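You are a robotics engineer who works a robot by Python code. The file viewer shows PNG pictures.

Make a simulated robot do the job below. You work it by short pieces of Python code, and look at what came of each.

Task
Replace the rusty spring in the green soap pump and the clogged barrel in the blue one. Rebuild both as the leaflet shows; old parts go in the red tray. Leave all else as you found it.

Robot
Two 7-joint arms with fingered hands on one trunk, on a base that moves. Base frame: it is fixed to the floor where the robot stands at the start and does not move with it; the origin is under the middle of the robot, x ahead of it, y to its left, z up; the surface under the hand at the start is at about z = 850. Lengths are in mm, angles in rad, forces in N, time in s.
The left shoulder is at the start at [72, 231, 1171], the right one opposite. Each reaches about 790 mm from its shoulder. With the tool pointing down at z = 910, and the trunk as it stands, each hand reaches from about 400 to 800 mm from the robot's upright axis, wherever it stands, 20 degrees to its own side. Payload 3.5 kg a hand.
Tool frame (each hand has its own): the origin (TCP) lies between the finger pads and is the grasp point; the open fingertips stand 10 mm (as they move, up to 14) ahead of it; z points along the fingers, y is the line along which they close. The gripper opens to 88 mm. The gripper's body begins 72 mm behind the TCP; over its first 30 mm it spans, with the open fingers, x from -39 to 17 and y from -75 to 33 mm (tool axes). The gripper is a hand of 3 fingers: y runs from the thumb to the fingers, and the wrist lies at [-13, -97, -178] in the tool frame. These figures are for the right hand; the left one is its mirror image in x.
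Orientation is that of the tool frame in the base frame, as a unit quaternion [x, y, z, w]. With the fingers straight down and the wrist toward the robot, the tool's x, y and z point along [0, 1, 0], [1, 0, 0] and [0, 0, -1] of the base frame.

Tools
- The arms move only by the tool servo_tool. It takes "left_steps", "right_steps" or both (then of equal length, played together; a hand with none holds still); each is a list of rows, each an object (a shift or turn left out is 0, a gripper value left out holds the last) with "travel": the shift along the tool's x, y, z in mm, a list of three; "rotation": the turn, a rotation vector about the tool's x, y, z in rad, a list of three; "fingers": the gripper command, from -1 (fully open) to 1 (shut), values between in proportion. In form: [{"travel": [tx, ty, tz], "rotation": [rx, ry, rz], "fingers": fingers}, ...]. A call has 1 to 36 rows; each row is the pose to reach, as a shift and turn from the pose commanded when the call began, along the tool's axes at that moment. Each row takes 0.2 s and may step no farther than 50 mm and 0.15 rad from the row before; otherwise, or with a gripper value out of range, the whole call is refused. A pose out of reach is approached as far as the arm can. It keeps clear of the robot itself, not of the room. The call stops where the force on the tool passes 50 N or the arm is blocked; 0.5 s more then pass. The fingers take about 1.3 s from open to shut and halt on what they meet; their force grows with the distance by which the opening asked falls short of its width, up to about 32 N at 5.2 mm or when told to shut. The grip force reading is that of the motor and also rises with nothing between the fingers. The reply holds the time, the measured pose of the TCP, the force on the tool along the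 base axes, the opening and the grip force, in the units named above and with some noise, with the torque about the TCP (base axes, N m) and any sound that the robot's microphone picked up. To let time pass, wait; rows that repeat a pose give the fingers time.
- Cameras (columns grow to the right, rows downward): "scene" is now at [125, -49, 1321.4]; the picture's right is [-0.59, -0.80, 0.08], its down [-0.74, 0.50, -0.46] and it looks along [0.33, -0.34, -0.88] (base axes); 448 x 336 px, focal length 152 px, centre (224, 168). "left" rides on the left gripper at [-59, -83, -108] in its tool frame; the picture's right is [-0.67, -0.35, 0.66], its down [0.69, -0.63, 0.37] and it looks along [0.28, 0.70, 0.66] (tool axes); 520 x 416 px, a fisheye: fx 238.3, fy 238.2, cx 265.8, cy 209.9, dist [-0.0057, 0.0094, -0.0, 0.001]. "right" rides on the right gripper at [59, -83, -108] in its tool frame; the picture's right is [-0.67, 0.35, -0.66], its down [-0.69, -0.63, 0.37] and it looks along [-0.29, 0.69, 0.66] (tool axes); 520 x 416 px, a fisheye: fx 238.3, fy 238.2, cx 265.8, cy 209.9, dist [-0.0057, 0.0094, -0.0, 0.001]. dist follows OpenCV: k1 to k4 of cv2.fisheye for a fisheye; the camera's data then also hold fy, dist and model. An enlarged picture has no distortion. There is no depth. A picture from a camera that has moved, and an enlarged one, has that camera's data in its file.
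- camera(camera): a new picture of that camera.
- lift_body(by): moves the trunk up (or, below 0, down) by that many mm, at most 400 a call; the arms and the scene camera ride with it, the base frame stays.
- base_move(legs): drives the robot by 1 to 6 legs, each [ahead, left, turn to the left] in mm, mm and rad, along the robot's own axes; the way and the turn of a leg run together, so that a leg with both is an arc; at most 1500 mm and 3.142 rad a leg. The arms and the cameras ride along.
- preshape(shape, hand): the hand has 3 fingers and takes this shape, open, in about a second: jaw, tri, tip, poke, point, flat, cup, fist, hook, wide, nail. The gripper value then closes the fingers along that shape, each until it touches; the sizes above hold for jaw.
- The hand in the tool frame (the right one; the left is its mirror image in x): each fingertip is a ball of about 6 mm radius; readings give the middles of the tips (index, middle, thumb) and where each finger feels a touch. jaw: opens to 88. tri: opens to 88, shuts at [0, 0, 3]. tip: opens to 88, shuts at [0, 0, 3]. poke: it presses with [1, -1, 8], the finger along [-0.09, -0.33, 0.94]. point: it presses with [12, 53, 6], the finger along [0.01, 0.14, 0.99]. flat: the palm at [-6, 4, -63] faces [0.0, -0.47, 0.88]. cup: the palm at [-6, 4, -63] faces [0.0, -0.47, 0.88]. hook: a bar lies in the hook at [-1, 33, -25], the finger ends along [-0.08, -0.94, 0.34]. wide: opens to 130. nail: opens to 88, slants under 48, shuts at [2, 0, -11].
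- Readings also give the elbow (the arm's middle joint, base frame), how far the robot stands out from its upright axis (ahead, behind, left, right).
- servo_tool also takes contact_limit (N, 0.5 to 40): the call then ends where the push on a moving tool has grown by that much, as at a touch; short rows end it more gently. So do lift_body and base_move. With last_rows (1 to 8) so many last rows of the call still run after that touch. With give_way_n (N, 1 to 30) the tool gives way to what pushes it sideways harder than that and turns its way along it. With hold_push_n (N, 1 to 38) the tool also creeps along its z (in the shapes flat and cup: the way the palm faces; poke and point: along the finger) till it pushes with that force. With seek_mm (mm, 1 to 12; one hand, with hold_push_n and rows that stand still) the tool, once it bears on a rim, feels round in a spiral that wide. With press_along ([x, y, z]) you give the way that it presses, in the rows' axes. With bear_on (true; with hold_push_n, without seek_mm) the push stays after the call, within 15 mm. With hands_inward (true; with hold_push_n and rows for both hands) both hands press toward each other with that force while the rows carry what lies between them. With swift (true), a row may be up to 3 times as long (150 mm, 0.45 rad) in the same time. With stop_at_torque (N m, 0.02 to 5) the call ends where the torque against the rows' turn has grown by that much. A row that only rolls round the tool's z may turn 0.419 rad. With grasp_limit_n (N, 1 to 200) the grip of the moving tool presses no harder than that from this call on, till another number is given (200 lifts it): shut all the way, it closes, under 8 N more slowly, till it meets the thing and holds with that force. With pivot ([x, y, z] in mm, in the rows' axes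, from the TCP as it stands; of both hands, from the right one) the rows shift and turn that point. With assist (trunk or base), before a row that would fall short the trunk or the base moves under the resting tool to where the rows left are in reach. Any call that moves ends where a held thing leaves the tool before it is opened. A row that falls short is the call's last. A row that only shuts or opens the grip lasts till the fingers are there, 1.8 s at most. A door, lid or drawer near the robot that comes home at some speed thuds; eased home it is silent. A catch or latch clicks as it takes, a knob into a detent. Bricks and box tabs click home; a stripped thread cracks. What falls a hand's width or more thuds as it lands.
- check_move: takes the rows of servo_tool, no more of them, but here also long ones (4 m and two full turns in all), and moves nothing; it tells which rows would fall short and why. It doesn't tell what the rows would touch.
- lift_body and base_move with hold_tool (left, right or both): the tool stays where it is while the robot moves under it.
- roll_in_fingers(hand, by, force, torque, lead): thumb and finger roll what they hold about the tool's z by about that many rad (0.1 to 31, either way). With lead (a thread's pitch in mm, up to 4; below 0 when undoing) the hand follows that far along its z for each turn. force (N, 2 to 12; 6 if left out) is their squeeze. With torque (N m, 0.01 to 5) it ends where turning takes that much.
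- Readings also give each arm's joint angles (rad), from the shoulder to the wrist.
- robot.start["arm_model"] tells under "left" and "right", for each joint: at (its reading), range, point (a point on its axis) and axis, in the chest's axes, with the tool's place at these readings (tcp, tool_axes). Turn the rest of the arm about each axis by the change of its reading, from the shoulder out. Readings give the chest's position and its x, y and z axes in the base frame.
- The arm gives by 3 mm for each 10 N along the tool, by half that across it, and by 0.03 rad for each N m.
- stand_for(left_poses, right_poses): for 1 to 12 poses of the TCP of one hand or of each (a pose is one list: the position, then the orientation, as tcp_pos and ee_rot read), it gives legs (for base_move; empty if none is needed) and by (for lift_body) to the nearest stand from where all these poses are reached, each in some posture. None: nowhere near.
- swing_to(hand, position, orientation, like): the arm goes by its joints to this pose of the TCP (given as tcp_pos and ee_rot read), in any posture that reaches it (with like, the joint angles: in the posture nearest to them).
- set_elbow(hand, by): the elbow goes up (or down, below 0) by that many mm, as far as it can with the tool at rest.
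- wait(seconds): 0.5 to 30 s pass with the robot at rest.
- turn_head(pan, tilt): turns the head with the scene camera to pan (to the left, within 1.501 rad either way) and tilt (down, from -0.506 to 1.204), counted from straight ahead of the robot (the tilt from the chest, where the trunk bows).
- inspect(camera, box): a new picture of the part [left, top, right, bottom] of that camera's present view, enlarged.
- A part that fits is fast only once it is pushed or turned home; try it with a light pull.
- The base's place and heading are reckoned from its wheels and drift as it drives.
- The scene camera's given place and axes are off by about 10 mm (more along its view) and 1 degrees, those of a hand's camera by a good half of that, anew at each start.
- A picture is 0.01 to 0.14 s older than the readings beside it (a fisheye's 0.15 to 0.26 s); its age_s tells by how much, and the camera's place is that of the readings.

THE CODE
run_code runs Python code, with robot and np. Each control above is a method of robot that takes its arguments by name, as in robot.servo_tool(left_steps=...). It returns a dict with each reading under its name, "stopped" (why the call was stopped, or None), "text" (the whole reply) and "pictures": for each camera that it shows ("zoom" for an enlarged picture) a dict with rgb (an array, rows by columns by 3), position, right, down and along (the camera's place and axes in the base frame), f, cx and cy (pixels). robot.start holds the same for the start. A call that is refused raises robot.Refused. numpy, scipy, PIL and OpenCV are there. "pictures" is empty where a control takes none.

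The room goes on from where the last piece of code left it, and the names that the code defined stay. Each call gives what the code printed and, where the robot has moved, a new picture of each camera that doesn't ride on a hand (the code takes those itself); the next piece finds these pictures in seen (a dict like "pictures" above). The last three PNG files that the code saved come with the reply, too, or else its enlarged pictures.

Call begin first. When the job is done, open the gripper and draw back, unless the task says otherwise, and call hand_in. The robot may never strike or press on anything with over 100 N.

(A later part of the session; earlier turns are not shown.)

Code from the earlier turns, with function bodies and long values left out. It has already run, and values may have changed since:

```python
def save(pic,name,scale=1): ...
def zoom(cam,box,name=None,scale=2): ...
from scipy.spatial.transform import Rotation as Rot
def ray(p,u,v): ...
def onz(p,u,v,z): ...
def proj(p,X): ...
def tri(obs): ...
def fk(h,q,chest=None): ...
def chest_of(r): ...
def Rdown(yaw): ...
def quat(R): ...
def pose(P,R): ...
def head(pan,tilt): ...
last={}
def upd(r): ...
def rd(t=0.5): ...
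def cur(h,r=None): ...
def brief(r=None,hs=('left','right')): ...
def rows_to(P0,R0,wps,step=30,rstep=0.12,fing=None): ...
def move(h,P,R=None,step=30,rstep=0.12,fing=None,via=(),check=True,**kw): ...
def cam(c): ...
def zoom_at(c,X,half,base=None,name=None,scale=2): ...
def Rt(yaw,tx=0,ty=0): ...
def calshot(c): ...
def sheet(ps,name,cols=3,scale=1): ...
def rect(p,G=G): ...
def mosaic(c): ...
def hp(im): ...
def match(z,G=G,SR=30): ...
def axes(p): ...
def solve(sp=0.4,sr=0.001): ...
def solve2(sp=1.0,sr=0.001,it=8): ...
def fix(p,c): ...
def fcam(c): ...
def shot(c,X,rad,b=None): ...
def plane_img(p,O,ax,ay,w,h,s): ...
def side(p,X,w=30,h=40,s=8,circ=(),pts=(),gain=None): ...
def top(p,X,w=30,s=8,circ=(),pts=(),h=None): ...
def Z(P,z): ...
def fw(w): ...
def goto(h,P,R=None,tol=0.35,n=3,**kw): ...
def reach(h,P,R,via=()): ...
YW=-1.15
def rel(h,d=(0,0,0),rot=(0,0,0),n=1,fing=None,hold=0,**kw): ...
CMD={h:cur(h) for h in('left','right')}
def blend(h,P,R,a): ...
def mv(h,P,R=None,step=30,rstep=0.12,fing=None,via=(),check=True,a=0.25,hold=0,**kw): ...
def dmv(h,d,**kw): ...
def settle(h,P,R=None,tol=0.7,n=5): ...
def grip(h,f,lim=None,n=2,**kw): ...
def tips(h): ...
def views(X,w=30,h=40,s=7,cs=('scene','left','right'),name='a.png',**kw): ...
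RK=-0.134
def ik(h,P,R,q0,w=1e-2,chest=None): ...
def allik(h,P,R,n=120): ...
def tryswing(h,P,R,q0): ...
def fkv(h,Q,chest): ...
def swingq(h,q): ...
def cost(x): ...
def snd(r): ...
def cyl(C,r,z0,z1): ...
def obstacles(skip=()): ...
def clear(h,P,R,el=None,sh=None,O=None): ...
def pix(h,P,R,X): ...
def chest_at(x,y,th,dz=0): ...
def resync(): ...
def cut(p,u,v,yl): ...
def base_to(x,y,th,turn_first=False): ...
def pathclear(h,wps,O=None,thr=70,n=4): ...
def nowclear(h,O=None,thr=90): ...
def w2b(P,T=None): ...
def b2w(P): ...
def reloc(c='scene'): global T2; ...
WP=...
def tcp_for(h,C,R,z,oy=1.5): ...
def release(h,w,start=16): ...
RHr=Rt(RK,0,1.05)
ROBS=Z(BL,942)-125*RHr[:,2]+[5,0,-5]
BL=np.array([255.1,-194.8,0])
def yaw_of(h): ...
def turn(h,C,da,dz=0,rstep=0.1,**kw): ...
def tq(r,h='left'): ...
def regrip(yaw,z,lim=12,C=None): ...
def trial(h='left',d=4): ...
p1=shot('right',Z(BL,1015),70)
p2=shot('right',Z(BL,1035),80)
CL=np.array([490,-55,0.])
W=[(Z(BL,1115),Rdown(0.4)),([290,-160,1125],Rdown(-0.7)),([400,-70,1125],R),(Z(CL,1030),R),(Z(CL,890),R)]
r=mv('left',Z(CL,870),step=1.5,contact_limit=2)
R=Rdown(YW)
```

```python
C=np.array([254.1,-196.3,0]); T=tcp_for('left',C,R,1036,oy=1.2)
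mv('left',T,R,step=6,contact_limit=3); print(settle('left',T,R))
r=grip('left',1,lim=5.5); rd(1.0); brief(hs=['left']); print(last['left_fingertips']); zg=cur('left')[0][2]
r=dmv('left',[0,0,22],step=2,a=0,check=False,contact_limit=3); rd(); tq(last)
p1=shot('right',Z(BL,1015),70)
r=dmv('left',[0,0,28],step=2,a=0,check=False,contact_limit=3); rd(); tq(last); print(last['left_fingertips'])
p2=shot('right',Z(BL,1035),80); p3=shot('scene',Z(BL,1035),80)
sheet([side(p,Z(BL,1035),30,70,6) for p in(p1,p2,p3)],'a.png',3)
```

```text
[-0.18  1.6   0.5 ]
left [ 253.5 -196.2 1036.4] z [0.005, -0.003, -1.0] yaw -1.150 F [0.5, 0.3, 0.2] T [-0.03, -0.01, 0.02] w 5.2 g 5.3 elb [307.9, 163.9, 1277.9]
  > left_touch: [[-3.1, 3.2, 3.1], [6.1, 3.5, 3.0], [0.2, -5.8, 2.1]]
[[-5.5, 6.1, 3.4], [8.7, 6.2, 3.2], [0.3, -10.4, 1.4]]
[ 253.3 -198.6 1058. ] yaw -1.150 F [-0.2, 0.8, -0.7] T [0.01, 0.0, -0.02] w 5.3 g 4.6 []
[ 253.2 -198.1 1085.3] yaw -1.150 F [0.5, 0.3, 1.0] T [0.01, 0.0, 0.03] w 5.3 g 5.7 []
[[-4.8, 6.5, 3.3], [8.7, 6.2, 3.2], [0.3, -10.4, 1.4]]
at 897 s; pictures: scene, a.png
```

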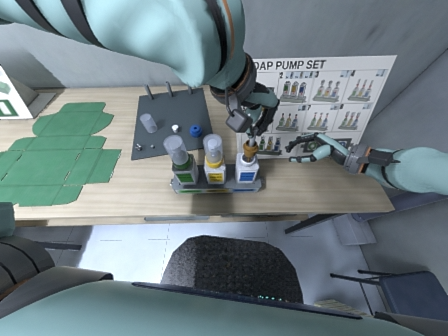

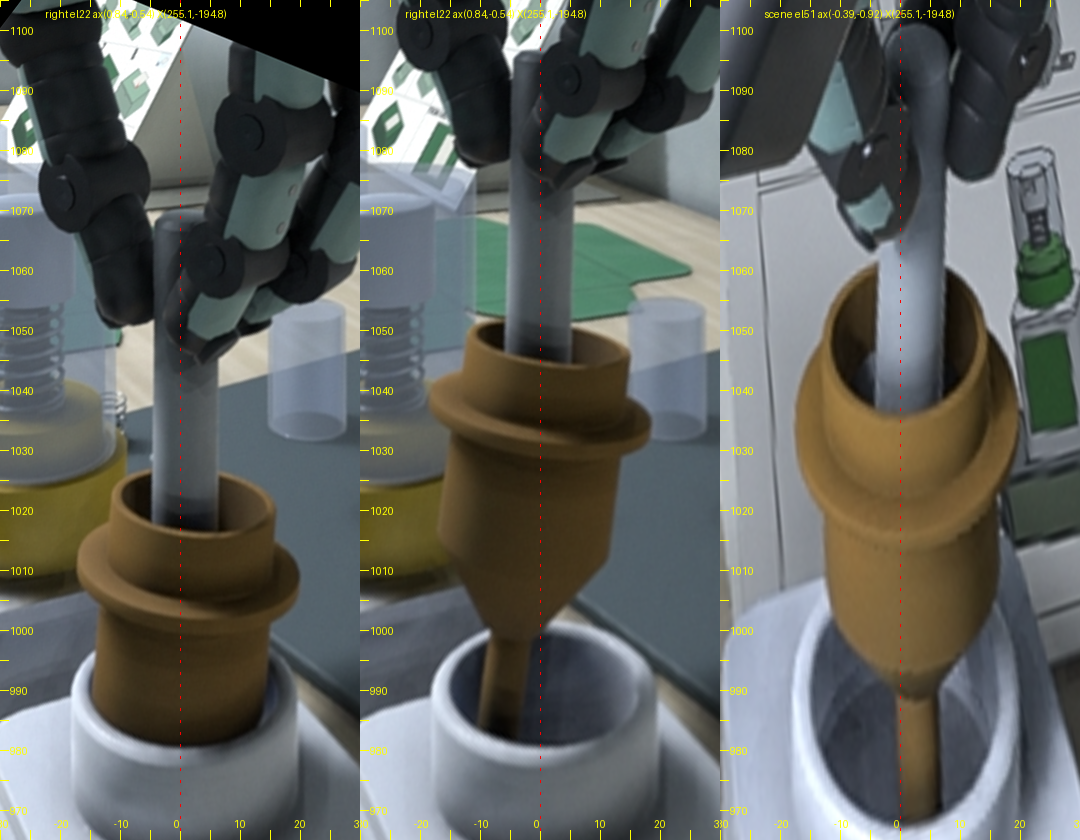

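```python
r=dmv('left',[1.5,0.5,-25],step=2.5,a=0,check=False,contact_limit=2); rd(); tq(last)
p1=shot('right',Z(BL,1015),70)
r=mv('left',[254.2,-197.2,1037],R,step=2,a=0,check=False,contact_limit=2); rd(); tq(last)
p2=shot('right',Z(BL,1015),70); p3=shot('scene',Z(BL,1015),70)
sheet([side(p,Z(BL,1020),30,55,7) for p in(p1,p2,p3)],'a.png',3)
```

```text
[ 255.2 -199.  1062.7] yaw -1.150 F [0.5, -0.6, -0.5] T [-0.03, -0.04, -0.02] w 5.3 g 5.3 []
[ 255.4 -198.6 1037.6] yaw -1.150 F [-0.6, 0.2, 0.9] T [0.02, 0.01, -0.01] w 4.0 g 6.0 []
at 903 s; pictures: scene, a.png
```

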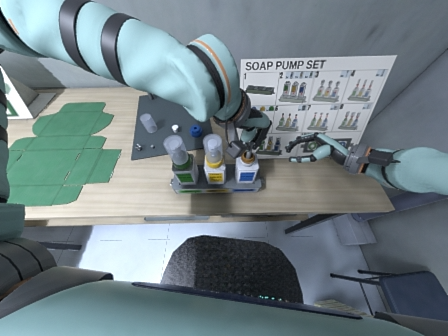

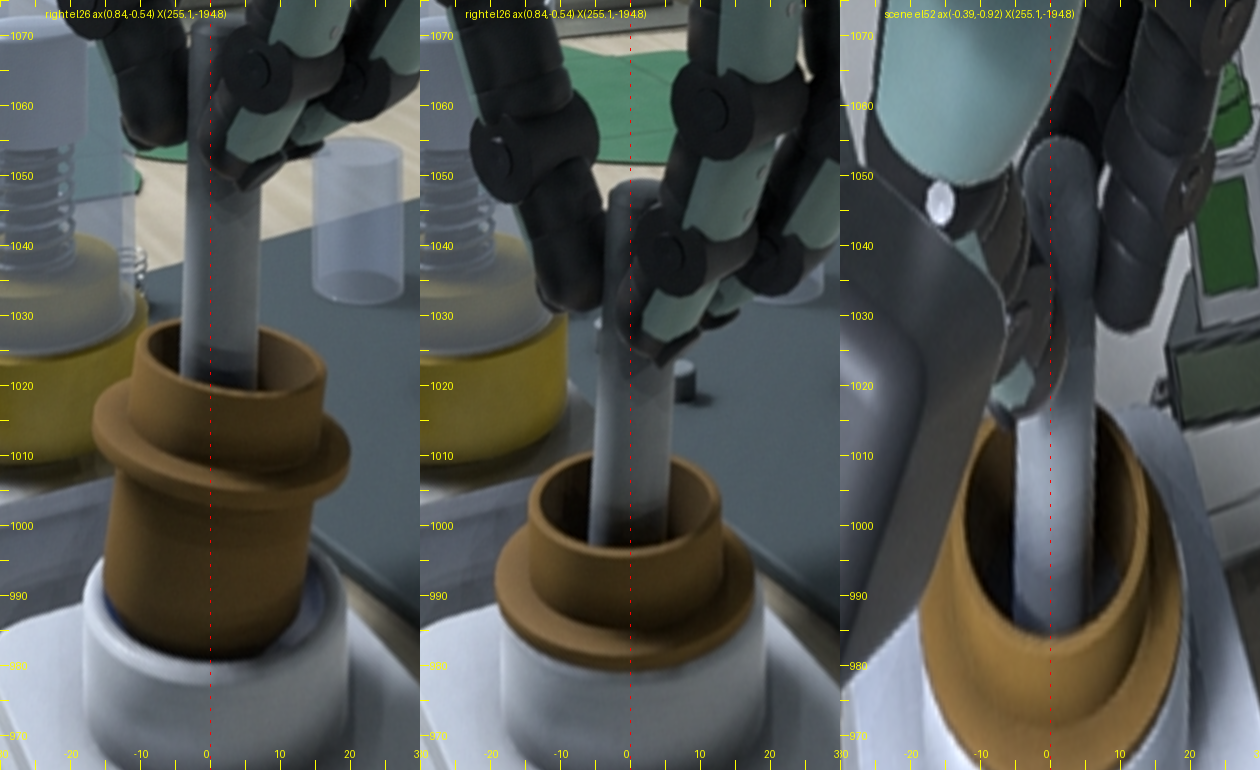

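```python
CMD['left']=(CMD['left'][0],R); release('left',30,10)
dmv('left',[0,0,65],step=10)
r=upd(robot.preshape(shape='tip',hand='right')); print(r['right_fingertips'],r['right_grip_width'])
grip('right',fw(50)); rd(); print(last['right_fingertips'],last['right_grip_width'])
RP_=Rt(RK,0,1.2); C=np.array([254.6,-195.6,0]); TP=Z(C,1000.5)-3*RP_[:,2]
print(reach('right',TP,RP_,via=[(TP-60*RP_[:,2],RP_)]))
mv('right',TP-45*RP_[:,2],RP_,via=[(TP-80*RP_[:,2],RP_)],step=12,rstep=0.06); print(settle('right',TP-45*RP_[:,2],RP_)); brief(); print(last['right_joint angles'])
ps=views(Z(BL,1010),50,45,6,pts=tips('right'),circ=[(Z(C,1003),14)])
```

```text
[[-0.3, 48.7, 2.5], [-7.9, -3.8, -35.9], [-0.2, -48.6, 0.7]] 75.7
[[0.4, 31.6, 2.6], [-8.1, -2.8, -39.0], [0.3, -32.6, 3.3]] 51.6
every row is in reach
[ 0.08 -0.06 -0.29]
left [ 253.7 -197.6 1101.9] z [-0.004, -0.001, -1.0] yaw -1.150 F [0.1, 0.1, 0.0] T [0.02, -0.02, 0.02] w 30.1 g 0.0 elb [291.1, 173.3, 1312.0]
right [ 248.7 -240.  1017.6] z [0.12, 0.926, -0.359] yaw -0.131 F [0.2, -0.4, 0.4] T [-0.01, -0.03, -0.01] w 51.6 g 0.1 elb [-2.6, -610.3, 1210.8]
[1.578, 1.447, -1.824, 2.485, 2.354, 0.454, 0.195]
at 914 s; pictures: scene, a.png
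```

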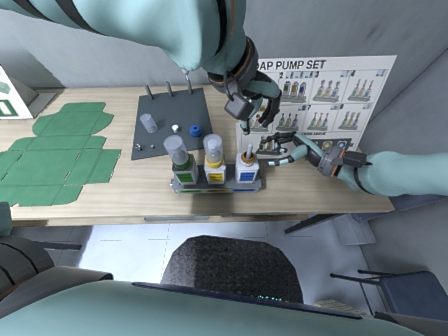

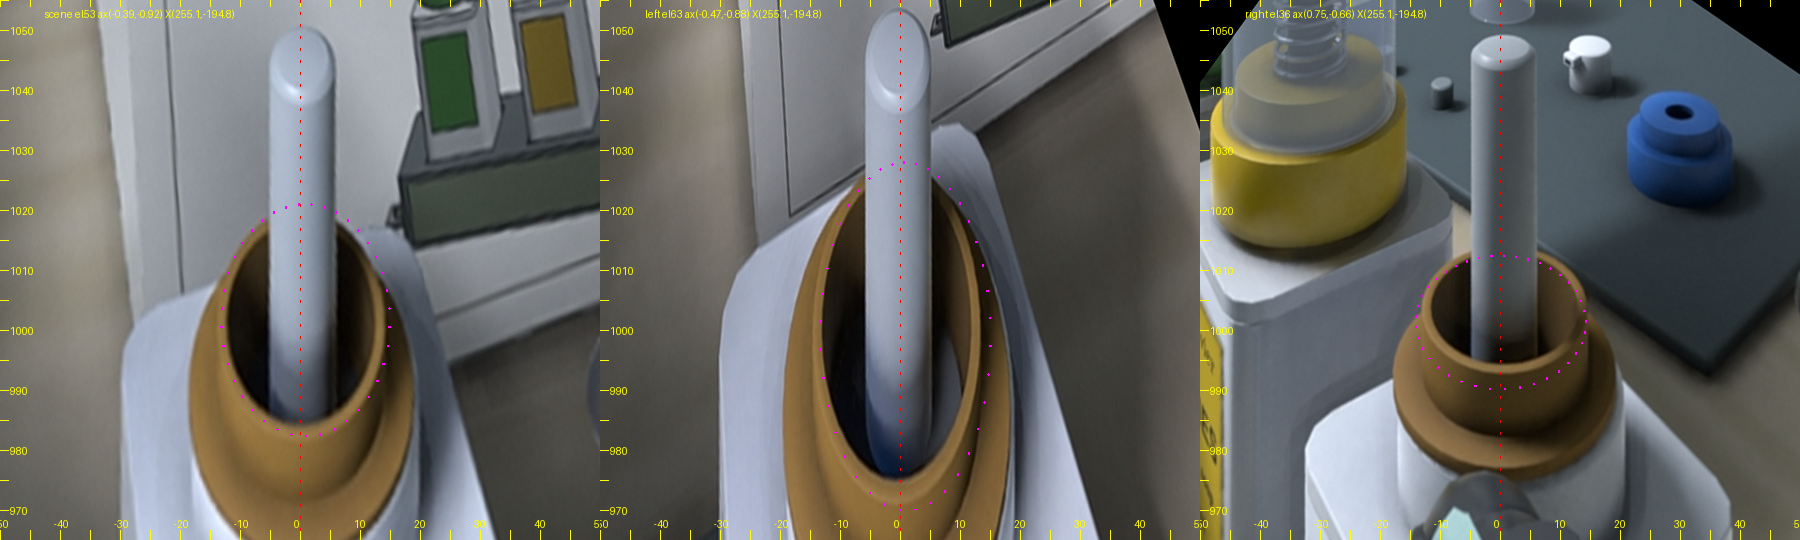

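```python
C=np.array([255.1,-195.2,0]); TP=Z(C,1000)-3*RP_[:,2]
r=mv('right',TP,RP_,step=4,contact_limit=2); assert not r['stopped']; print(settle('right',TP,RP_))
ps=views(Z(BL,1005),50,40,6,pts=tips('right'),name='b.png')
r=grip('right',1,lim=5); rd(1.0); brief(hs=['right']); print(last['right_fingertips'])
ps=views(Z(BL,1015),45,45,6,pts=tips('right'))
```

```text
[ 0.37 -0.03 -0.09]
right [ 255.2 -198.  1001. ] z [0.128, 0.924, -0.362] yaw -0.137 F [-0.5, -0.1, 0.3] T [0.03, 0.01, 0.0] w 20.9 g 5.0 elb [53.4, -587.1, 1198.0]
  > right_touch: [[-0.1, 12.1, 3.9], -, [-0.3, -13.5, 2.0]]
[[0.2, 16.0, 3.0], [-6.4, -3.1, -47.1], [0.6, -19.2, 1.9]]
at 924 s; pictures: scene, b.png, a.png
```

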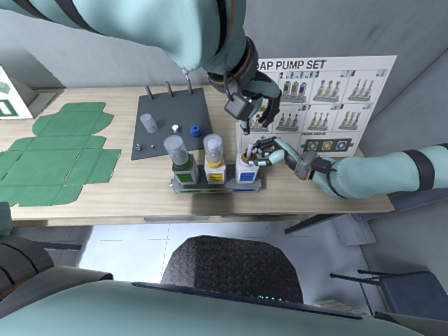

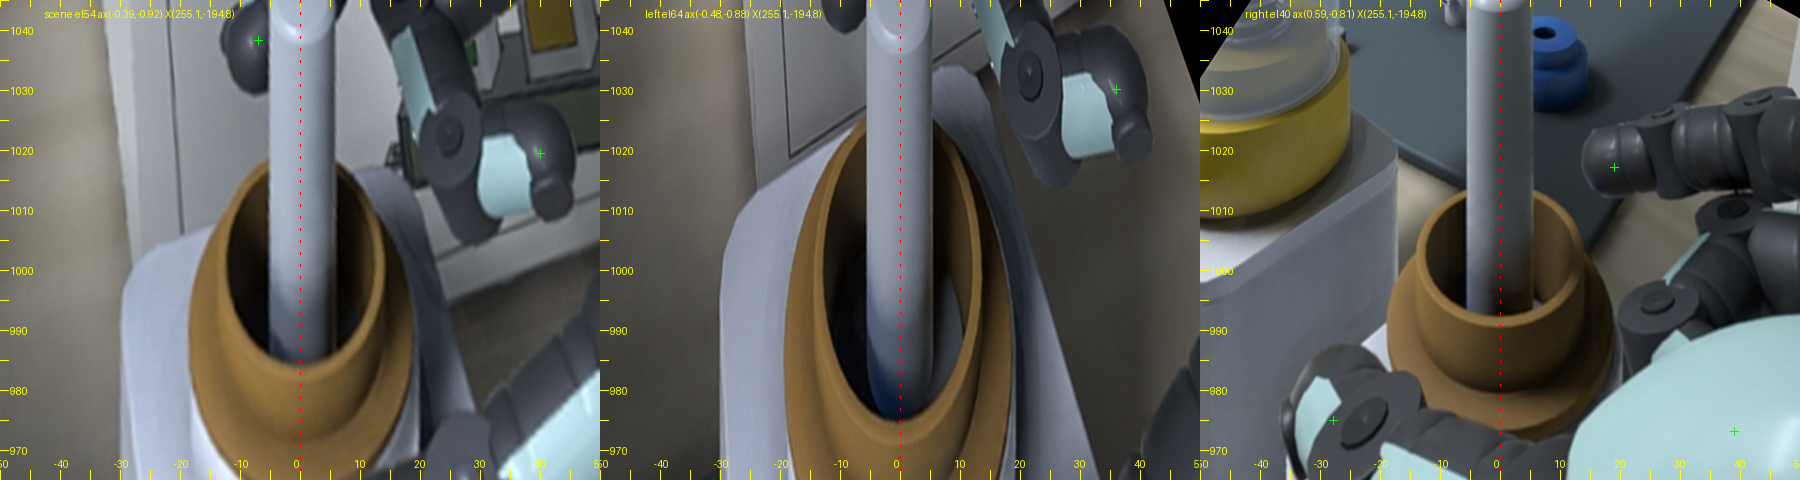

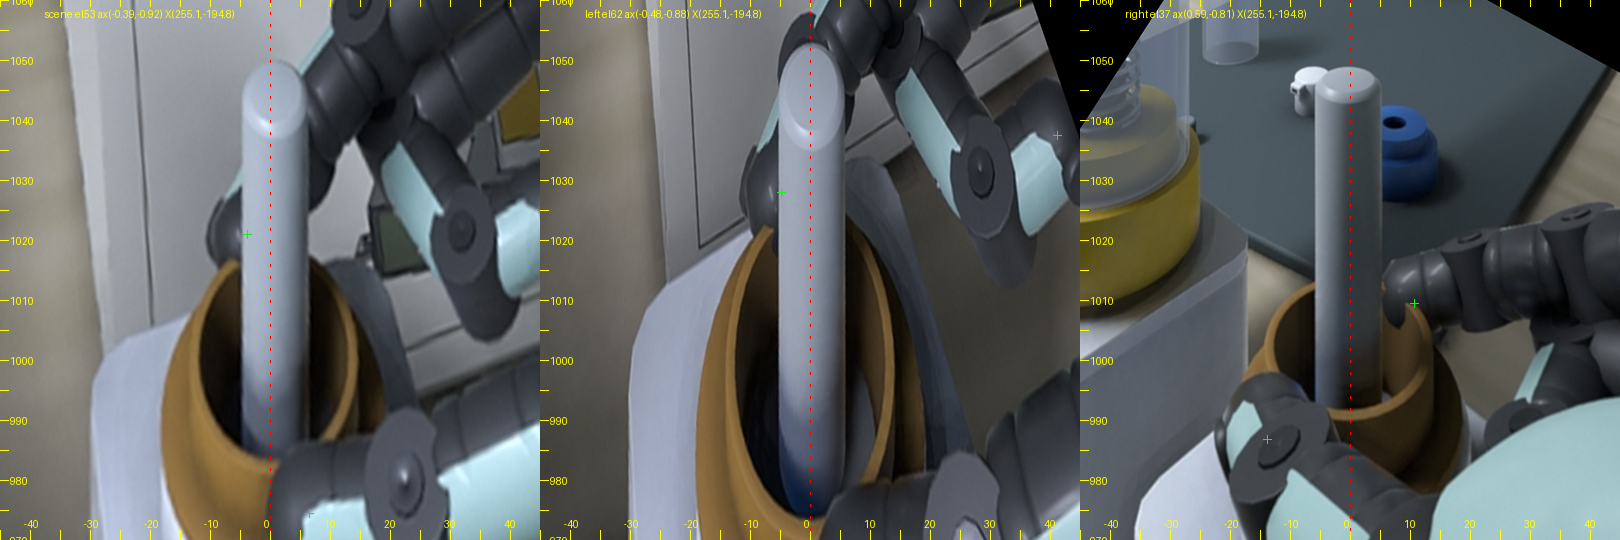

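```python
C=np.array([254.5,-195.2,0]); T=tcp_for('left',C,R,1039,oy=1.6)
print(reach('left',T,R))
r=mv('left',T,R,step=5,contact_limit=2); assert not r['stopped']; print(settle('left',T,R))
r=grip('left',1,lim=5.5); rd(1.0); brief(); print(last['left_fingertips']); zg=cur('left')[0][2]
r=dmv('left',[0,0,18],step=1.5,a=0,check=False,contact_limit=3); rd(); tq(last)
p1=shot('right',Z(BL,1020),60)
if not r['stopped']:
    r=dmv('left',[0,0,26],step=1.5,a=0,check=False,contact_limit=3); rd(); tq(last); print(last['left_fingertips'])
p2=shot('right',Z(BL,1035),70); p3=shot('scene',Z(BL,1035),70)
sheet([side(p,Z(BL,1035),35,60,7) for p in(p1,p2,p3)],'a.png',3)
```

```text
every row is in reach
[ 0.26 -0.43  0.4 ]
left [ 254.5 -197.4 1039.6] z [0.005, 0.005, -1.0] yaw -1.148 F [0.7, 0.2, 0.2] T [-0.01, -0.03, -0.01] w 2.1 g 4.1 elb [310.8, 165.6, 1279.8]
right [ 255.1 -197.9 1001.1] z [0.128, 0.924, -0.362] yaw -0.137 F [0.2, -0.9, 0.8] T [0.02, 0.02, 0.02] w 18.8 g 5.1 elb [53.4, -587.1, 1198.0]
  > left_touch: [[-2.8, 4.6, 4.0], [5.4, 2.9, 2.9], [0.2, -4.7, 3.9]]
  > right_touch: [[-0.1, 12.3, 4.0], -, [0.2, -15.3, 2.5]]
[[-5.1, 7.3, 3.6], [9.6, 5.9, 3.4], [-0.5, -9.4, 2.8]]
[ 255.6 -196.5 1058.1] yaw -1.148 F [-0.4, 0.0, 0.0] T [-0.04, 0.01, 0.03] w 2.1 g 4.3 []
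[ 254.  -195.7 1083.3] yaw -1.148 F [-0.1, -0.5, 0.1] T [0.0, -0.05, -0.03] w 2.1 g 4.2 []
[[-5.1, 7.3, 3.6], [9.6, 5.9, 3.4], [-0.5, -9.4, 2.8]]
at 940 s; pictures: scene, a.png
```

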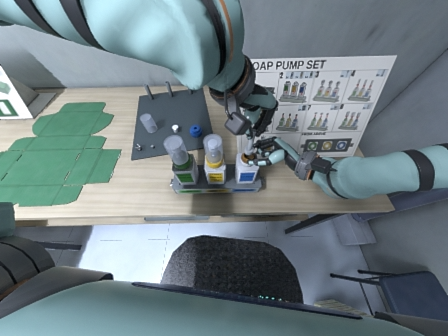

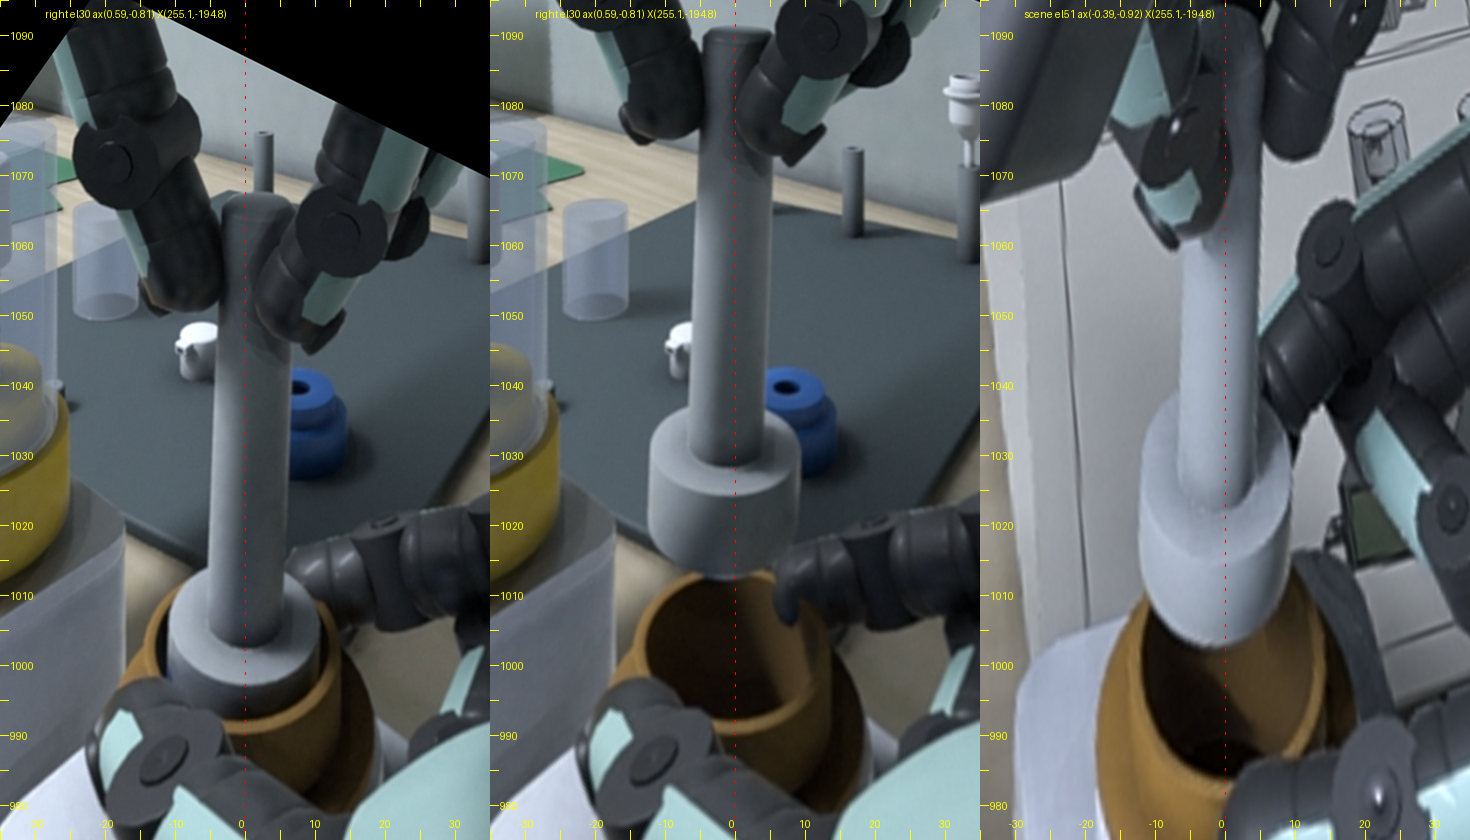

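```python
PL=np.array([585,40,0.])
W=[(Z(BL,1150),R),([400,-60,1160],R),(Z(PL,1050),R),(Z(PL,935),R)]
print(pathclear('left',W))
mv('left',*W[-1],via=W[:-1],step=22); print(settle('left',*W[-1],n=2)); print(nowclear('left'),last['left_fingertips'])
ps=views(Z(PL,905),30,50,7,cs=('scene','left'),name='b.png')
r=mv('left',Z(PL,915),step=1.2,contact_limit=1.5); rd(); brief(hs=['left'])
ps=views(Z(PL,895),30,50,7,cs=('scene','left'))
```

```text
{'y': (46, 'tip', [254.0, -197.0, 1100.0]), 'b': (29, 'tip', [254.0, -197.0, 1100.0])}
[0.1 1.1 1.2]
{'table': (71, 'tip')} [[-5.1, 7.1, 3.1], [8.5, 5.1, 2.8], [-0.1, -10.3, 2.1]]
STOPPED stopped in row 12 (left hand): the force on the tool changed by as much as was asked; the commanded pose now lies on the row's line, as far along as the tool got
left [584.   41.5 924.3] z [0.002, 0.002, -1.0] yaw -1.150 F [0.8, 0.8, 0.2] T [0.0, -0.01, 0.0] w 4.8 g 5.5 elb [299.1, 267.1, 1141.9]
  > left_touch: [[-2.2, 4.4, 3.9], [6.4, 3.5, 3.9], [0.9, -5.3, 1.9]]
  > right_touch: [[0.5, 13.0, 4.1], -, [-0.3, -14.2, 3.3]]
at 953 s; pictures: scene, b.png, a.png
```

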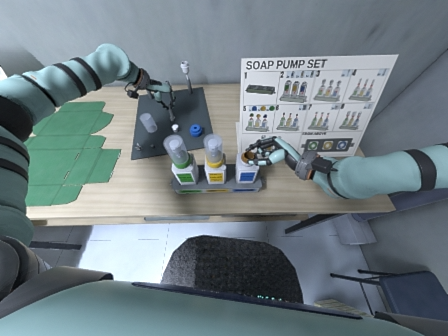

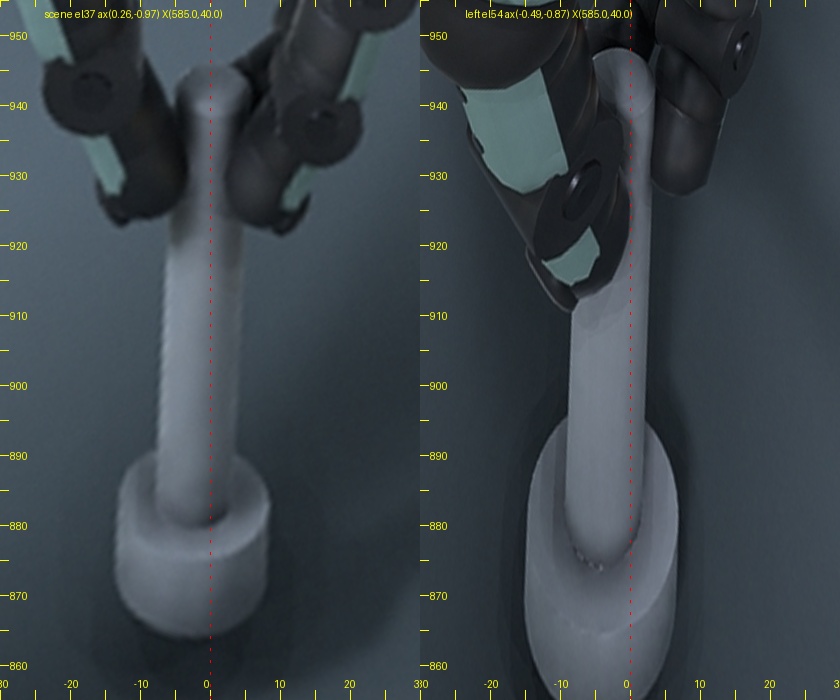

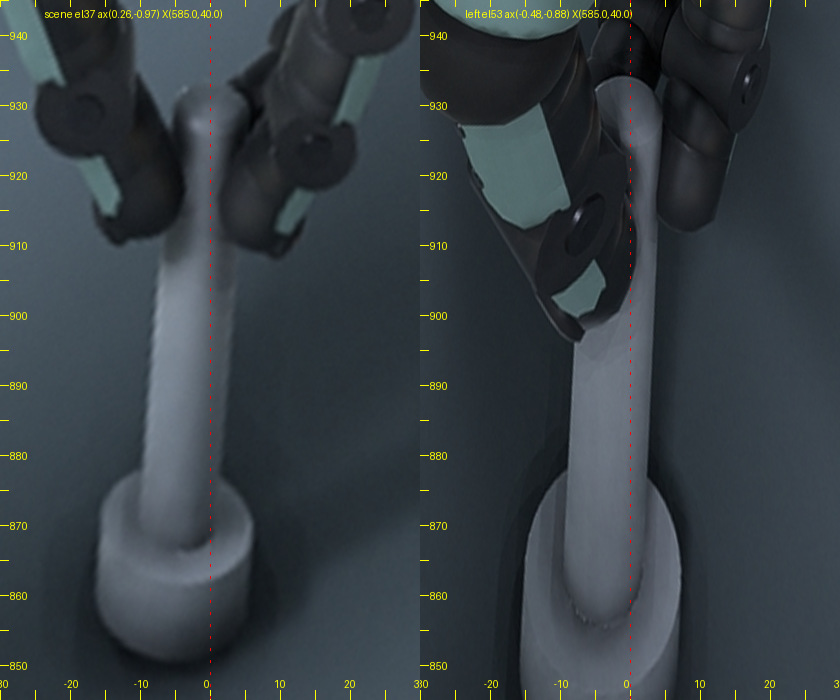

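```python
P0,R0=cur('left'); Rz=Rot.from_rotvec(0.078*np.array([-0.92,-0.40,0])).as_matrix(); c=np.array([586.5,45.5,857])
mv('left',c+Rz@(P0-c)+[0,0,-0.5],Rz@R0,step=1.5,rstep=0.02,a=0,contact_limit=2); rd(); brief(hs=['left'])
ps=views(Z(PL,895),30,50,7,cs=('scene','left'),name='b.png')
r=upd(robot.servo_tool(left_steps=[{'fingers':fw(w)} for w in (6,9,12,15,18,22,26,30,34,34)])); print(snd(r)); rd(1.0)
CMD['left']=(cur('left')[0],CMD['left'][1]); dmv('left',[0,0,40],step=8); mv('left',Z(PL,1000),R); rd(); print(snd(last))
ps=views(Z(PL,895),30,50,7,cs=('scene','left'))
```

```text
left [580.6  45.8 923.6] z [0.034, -0.074, -0.997] yaw -1.149 F [0.3, -0.7, 0.1] T [-0.01, 0.01, -0.01] w 4.7 g 5.6 elb [289.0, 285.1, 1136.0]
  > left_touch: [[-2.5, 4.0, 3.1], [6.0, 3.0, 3.2], [-0.2, -4.6, 1.8]]
  > right_touch: [[0.4, 11.6, 4.3], -, [-0.1, -14.8, 3.0]]
[]
[]
at 962 s; pictures: scene, b.png, a.png
```

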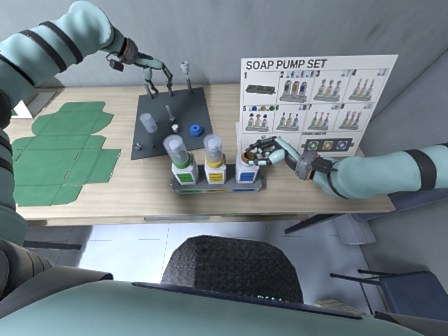

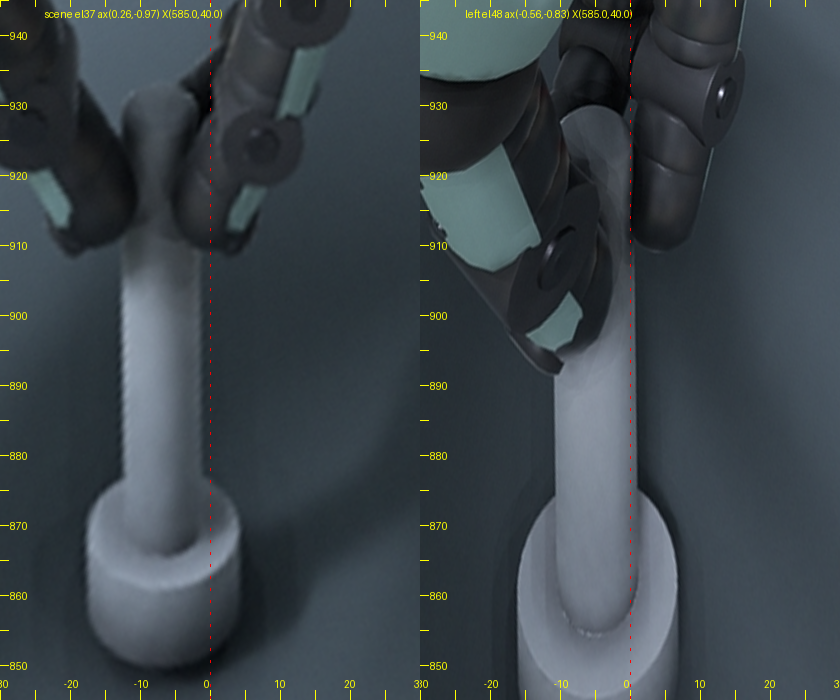

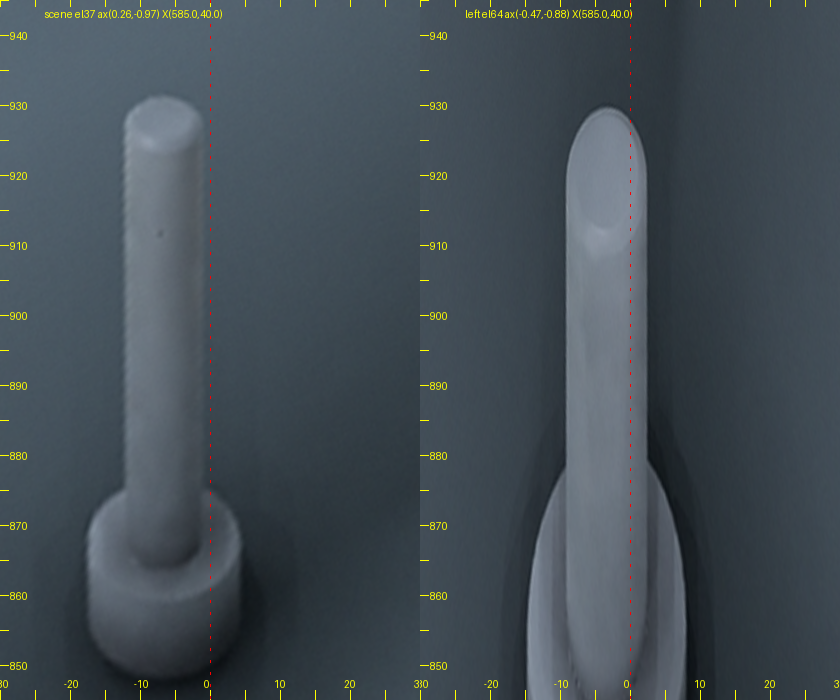

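```python
WP['PL']=b2w(np.array([581.2,45.8,0]))
CMD['right']=(CMD['right'][0],RP_); release('right',52,26)
dmv('right',-60*RP_[:,2],step=8)
mv('right',ROBS,RHr,step=15,rstep=0.06,fing=fw(20)); rd(); brief(hs=['right'])
R=Rdown(-0.9)
mv('left',Z(BL,1045),R,via=[(Z(PL,1060),R),([390,-70,1125],R),(Z(BL,1115),R)],step=25,fing=fw(46)); print(settle('left',Z(BL,1045),R)); brief(hs=['left'])
ps=views(Z(BL,997),28,28,10,circ=[(Z(BL,1003),14)])
BARREF=ps
```

```text
right [ 244.  -302.5  996.9] z [0.12, 0.859, -0.498] yaw -0.135 F [-0.6, 0.5, -0.5] T [0.0, 0.01, 0.03] w 19.1 g 0.1 elb [-58.2, -618.5, 1219.5]
[-0.4  0.6  0.8]
left [ 254.7 -194.2 1045.8] z [0.002, -0.006, -1.0] yaw -0.900 F [-0.4, 0.0, 0.6] T [0.0, 0.02, 0.01] w 44.3 g 0.1 elb [301.0, 147.1, 1296.8]
at 981 s; pictures: scene, a.png
```

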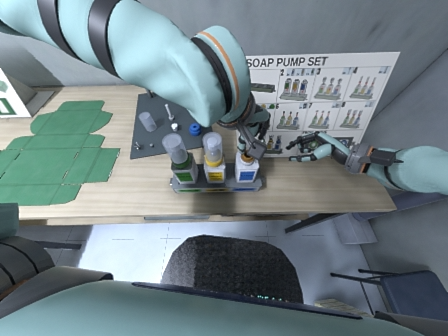

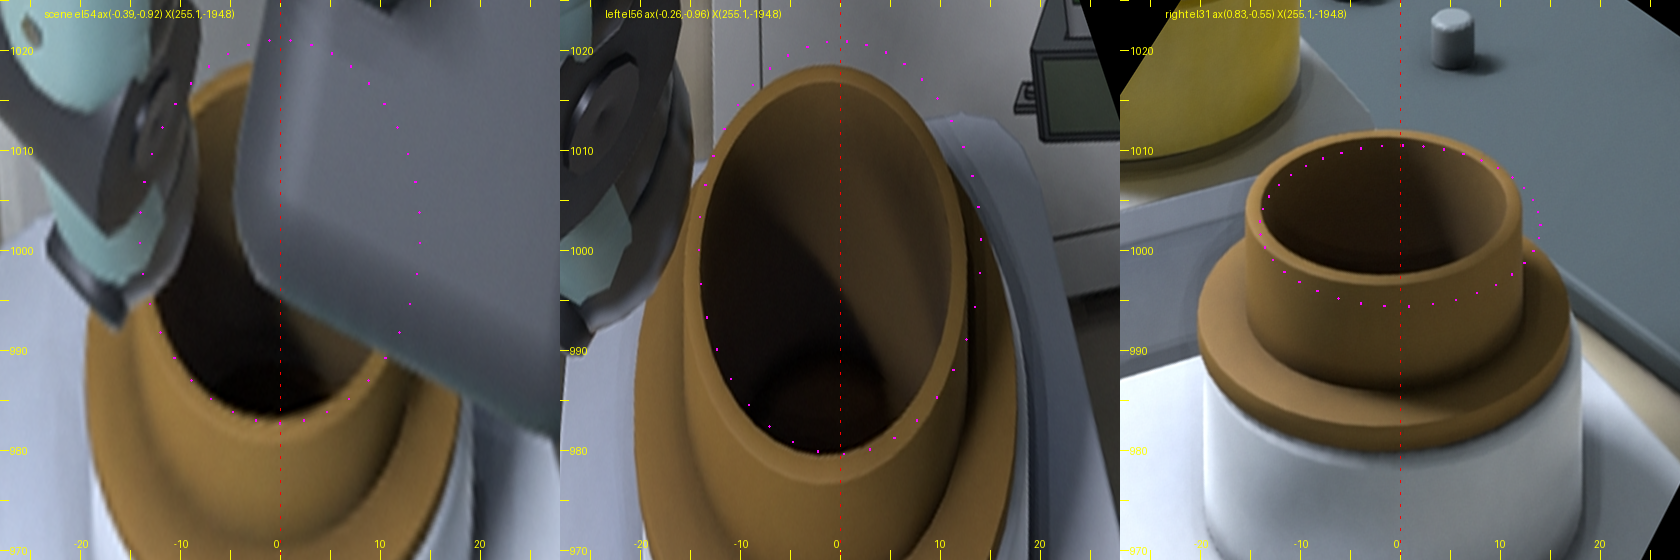

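```python
C=np.array([254.3,-193.8,0]); T=tcp_for('left',C,R,1001.5,oy=1.3)
r=mv('left',T,R,step=5,contact_limit=2); assert not r['stopped']; print(settle('left',T,R))
r=grip('left',1,lim=7); rd(1.0); brief(hs=['left']); print(last['left_fingertips']); zg=cur('left')[0][2]
ps=views(Z(BL,1000),35,30,8,cs=('left','right'),name='b.png')
r=dmv('left',[0,0,50],step=3,a=0,check=False,contact_limit=3); rd(); tq(last)
ps=views(Z(BL,1020),35,55,7)
```

```text
[-0.02 -0.16  0.1 ]
left [ 254.4 -195.7 1001.6] z [0.002, -0.006, -1.0] yaw -0.900 F [0.6, -0.6, 0.0] T [-0.05, -0.01, 0.01] w 23.9 g 6.7 elb [313.5, 140.2, 1271.9]
  > left_touch: [[-2.8, 15.9, 9.1], [5.9, 14.9, 8.6], [0.1, -14.6, 2.3]]
[[-4.6, 15.2, 3.2], [9.8, 16.8, 2.5], [-0.4, -20.3, 1.8]]
[ 255.3 -194.9 1051.1] yaw -0.900 F [0.0, -0.1, -0.8] T [-0.01, 0.01, -0.02] w 22.8 g 7.1 []
at 991 s; pictures: scene, b.png, a.png
```

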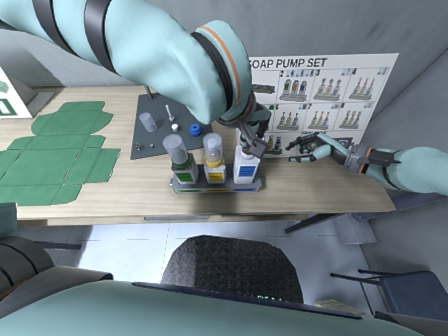

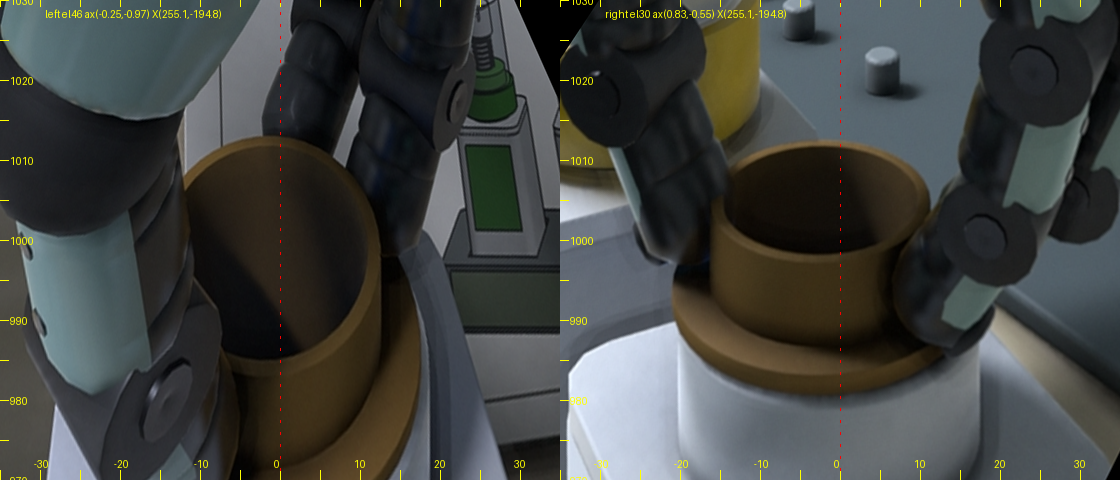

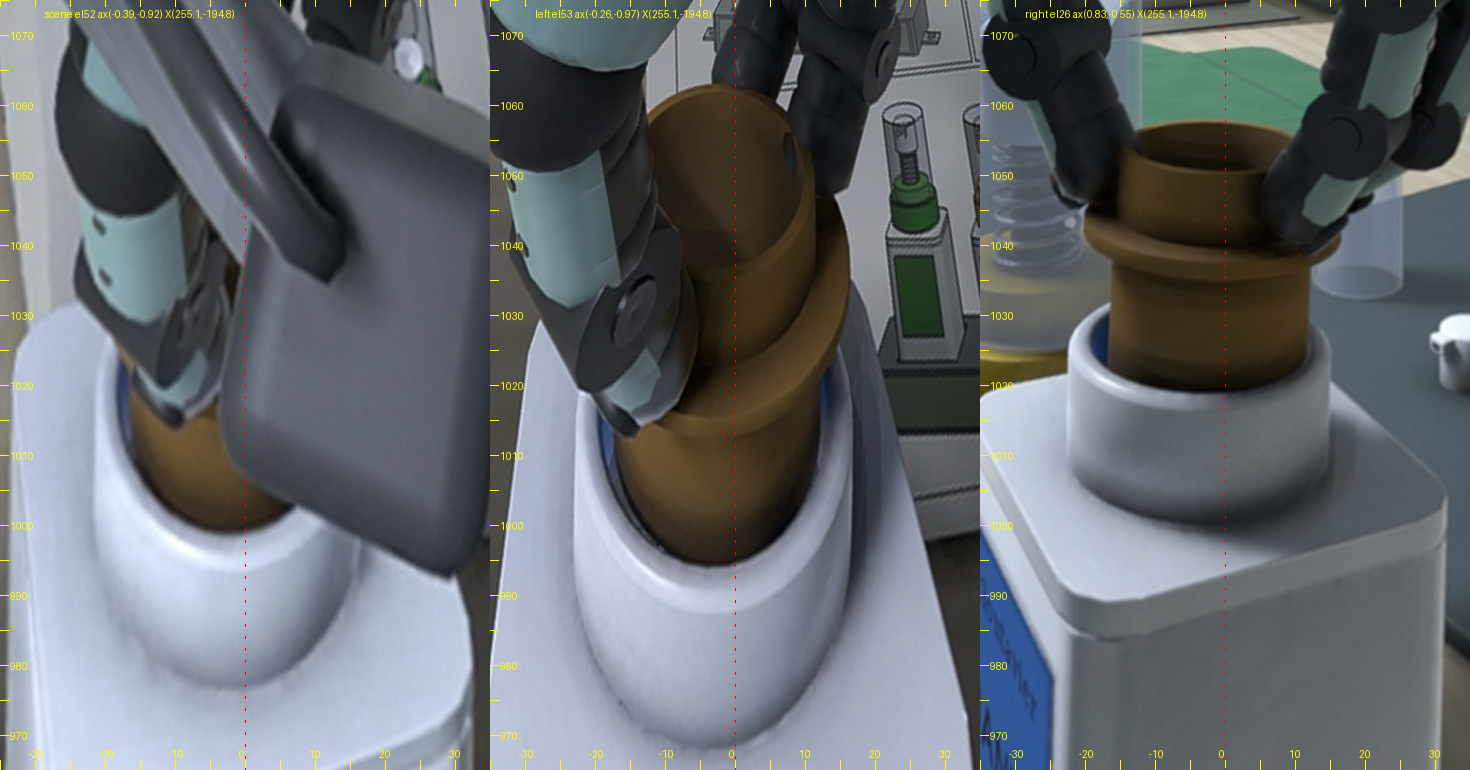

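```python
pr=shot('right',Z(BL,925),85); psn=shot('scene',Z(BL,925),85); plf=shot('left',Z(BL,925),85)
sheet([side(pr,Z(BL,925),60,75,5),side(psn,Z(BL,925),60,75,5),side(plf,Z(BL,925),60,75,5)],'a.png',3)
sheet([top(pr,Z(BL,888),60,6),top(psn,Z(BL,888),60,6)],'b.png',2)
```

```text
at 991 s; pictures: a.png, b.png
```

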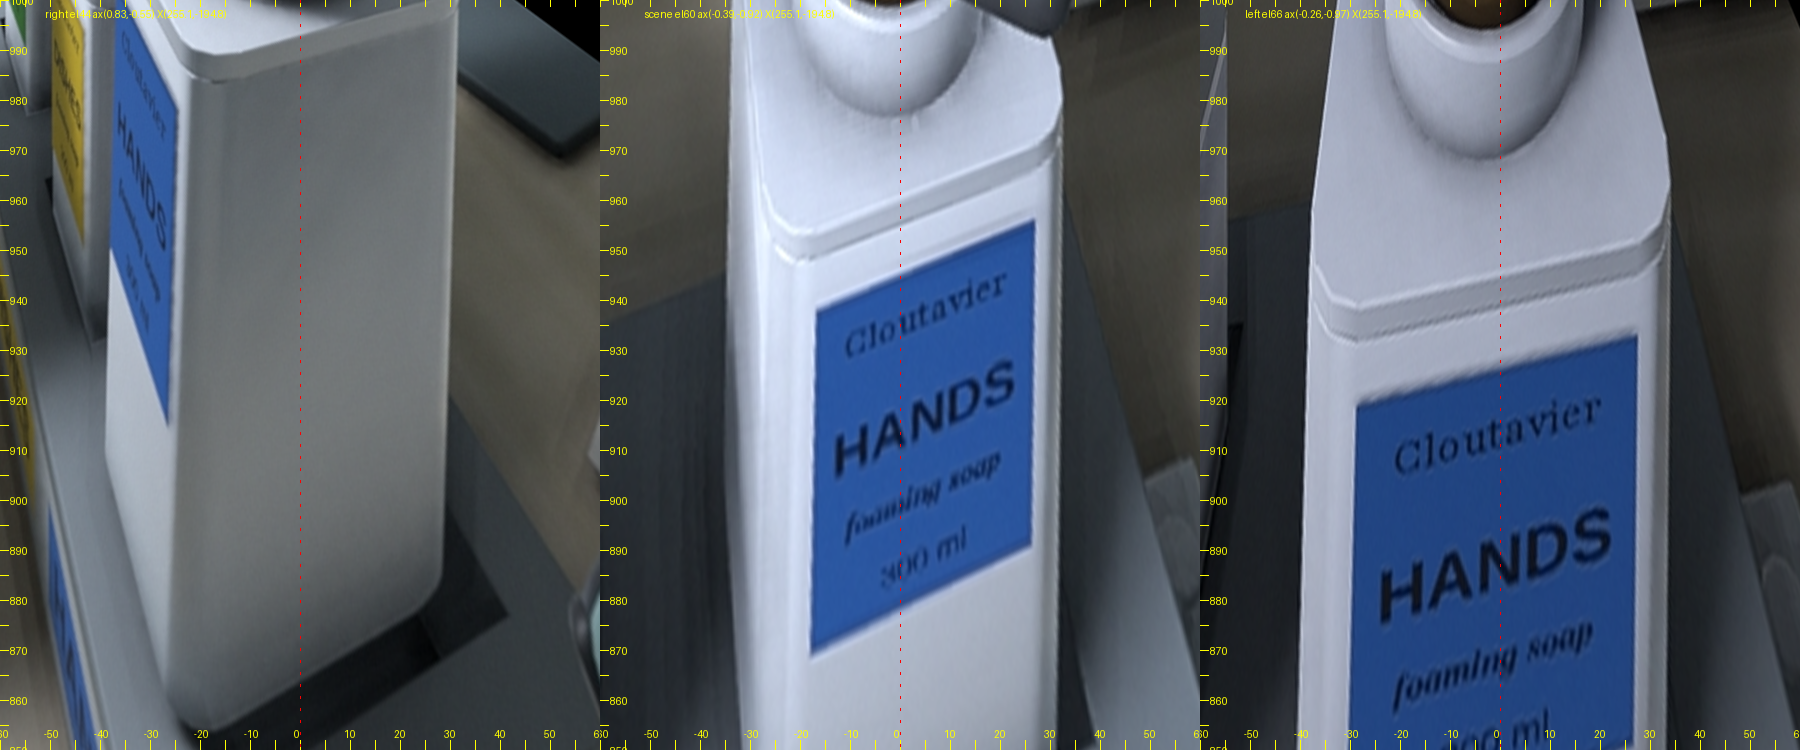

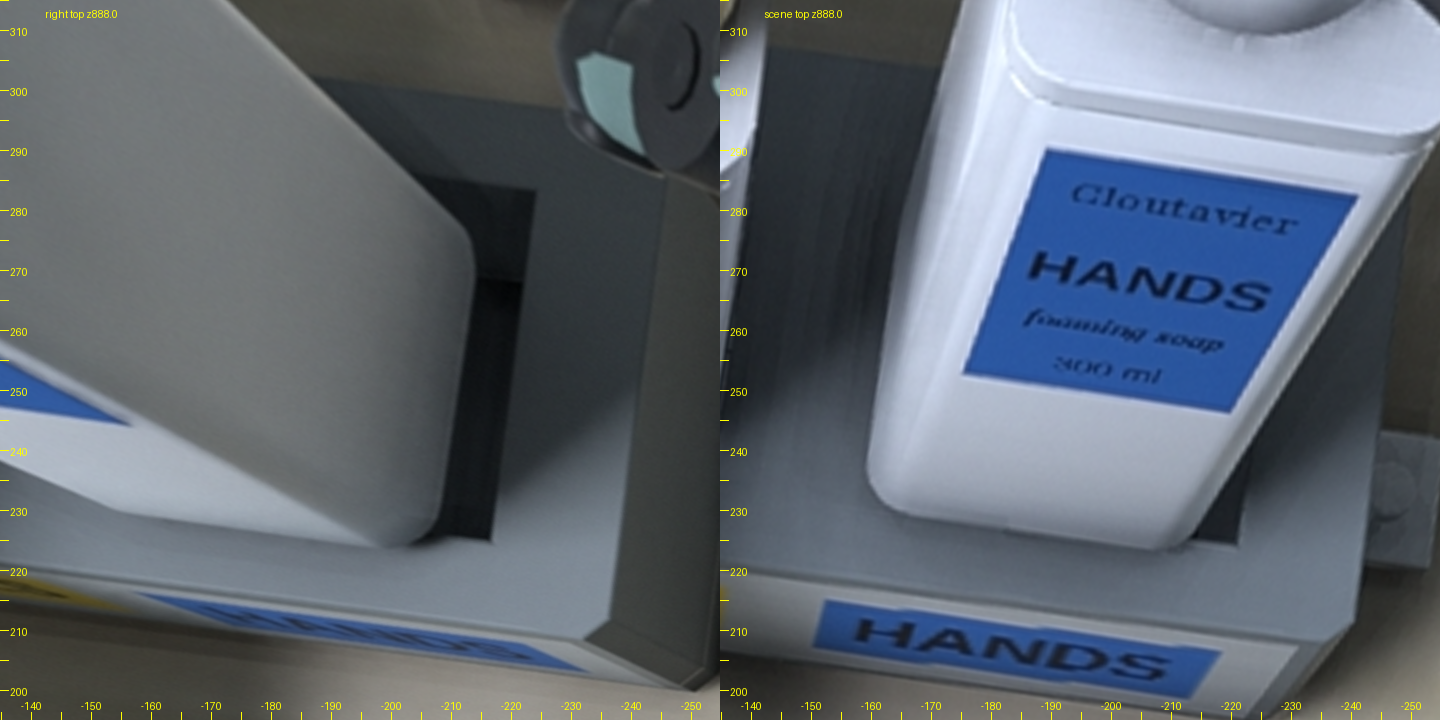

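```python
print(CMD['left'][0],cur('left')[0])
r=dmv('left',[4.7,-6.4,1.2],step=1.6,a=0,check=False); rd(); tq(last)
def foot(name='b.png'):
    pr=shot('right',Z(BL,900),70); psn=shot('scene',Z(BL,900),70)
    c=np.array([256.2,-195.0,892.3]); u=np.array([np.cos(RK),np.sin(RK),0]); v=np.array([-u[1],u[0],0])
    pts=[c+29.5*(a*u+b*v) for a in np.linspace(-1,1,5) for b in np.linspace(-1,1,5) if max(abs(a),abs(b))==1]
    sheet([top(pr,Z(BL,892.3),50,7,pts=pts),top(psn,Z(BL,892.3),50,7,pts=pts)],name,2)
foot()
ps=views(Z(BL,1020),35,55,6,cs=('left','right'))
```

```text
[ 254.32 -195.44 1051.5 ] [ 255.3 -194.9 1051.1]
[ 258.2 -201.7 1053.8] yaw -0.900 F [0.4, 0.2, -0.3] T [0.01, -0.01, 0.0] w 22.8 g 7.1 []
at 993 s; pictures: scene, b.png, a.png
```

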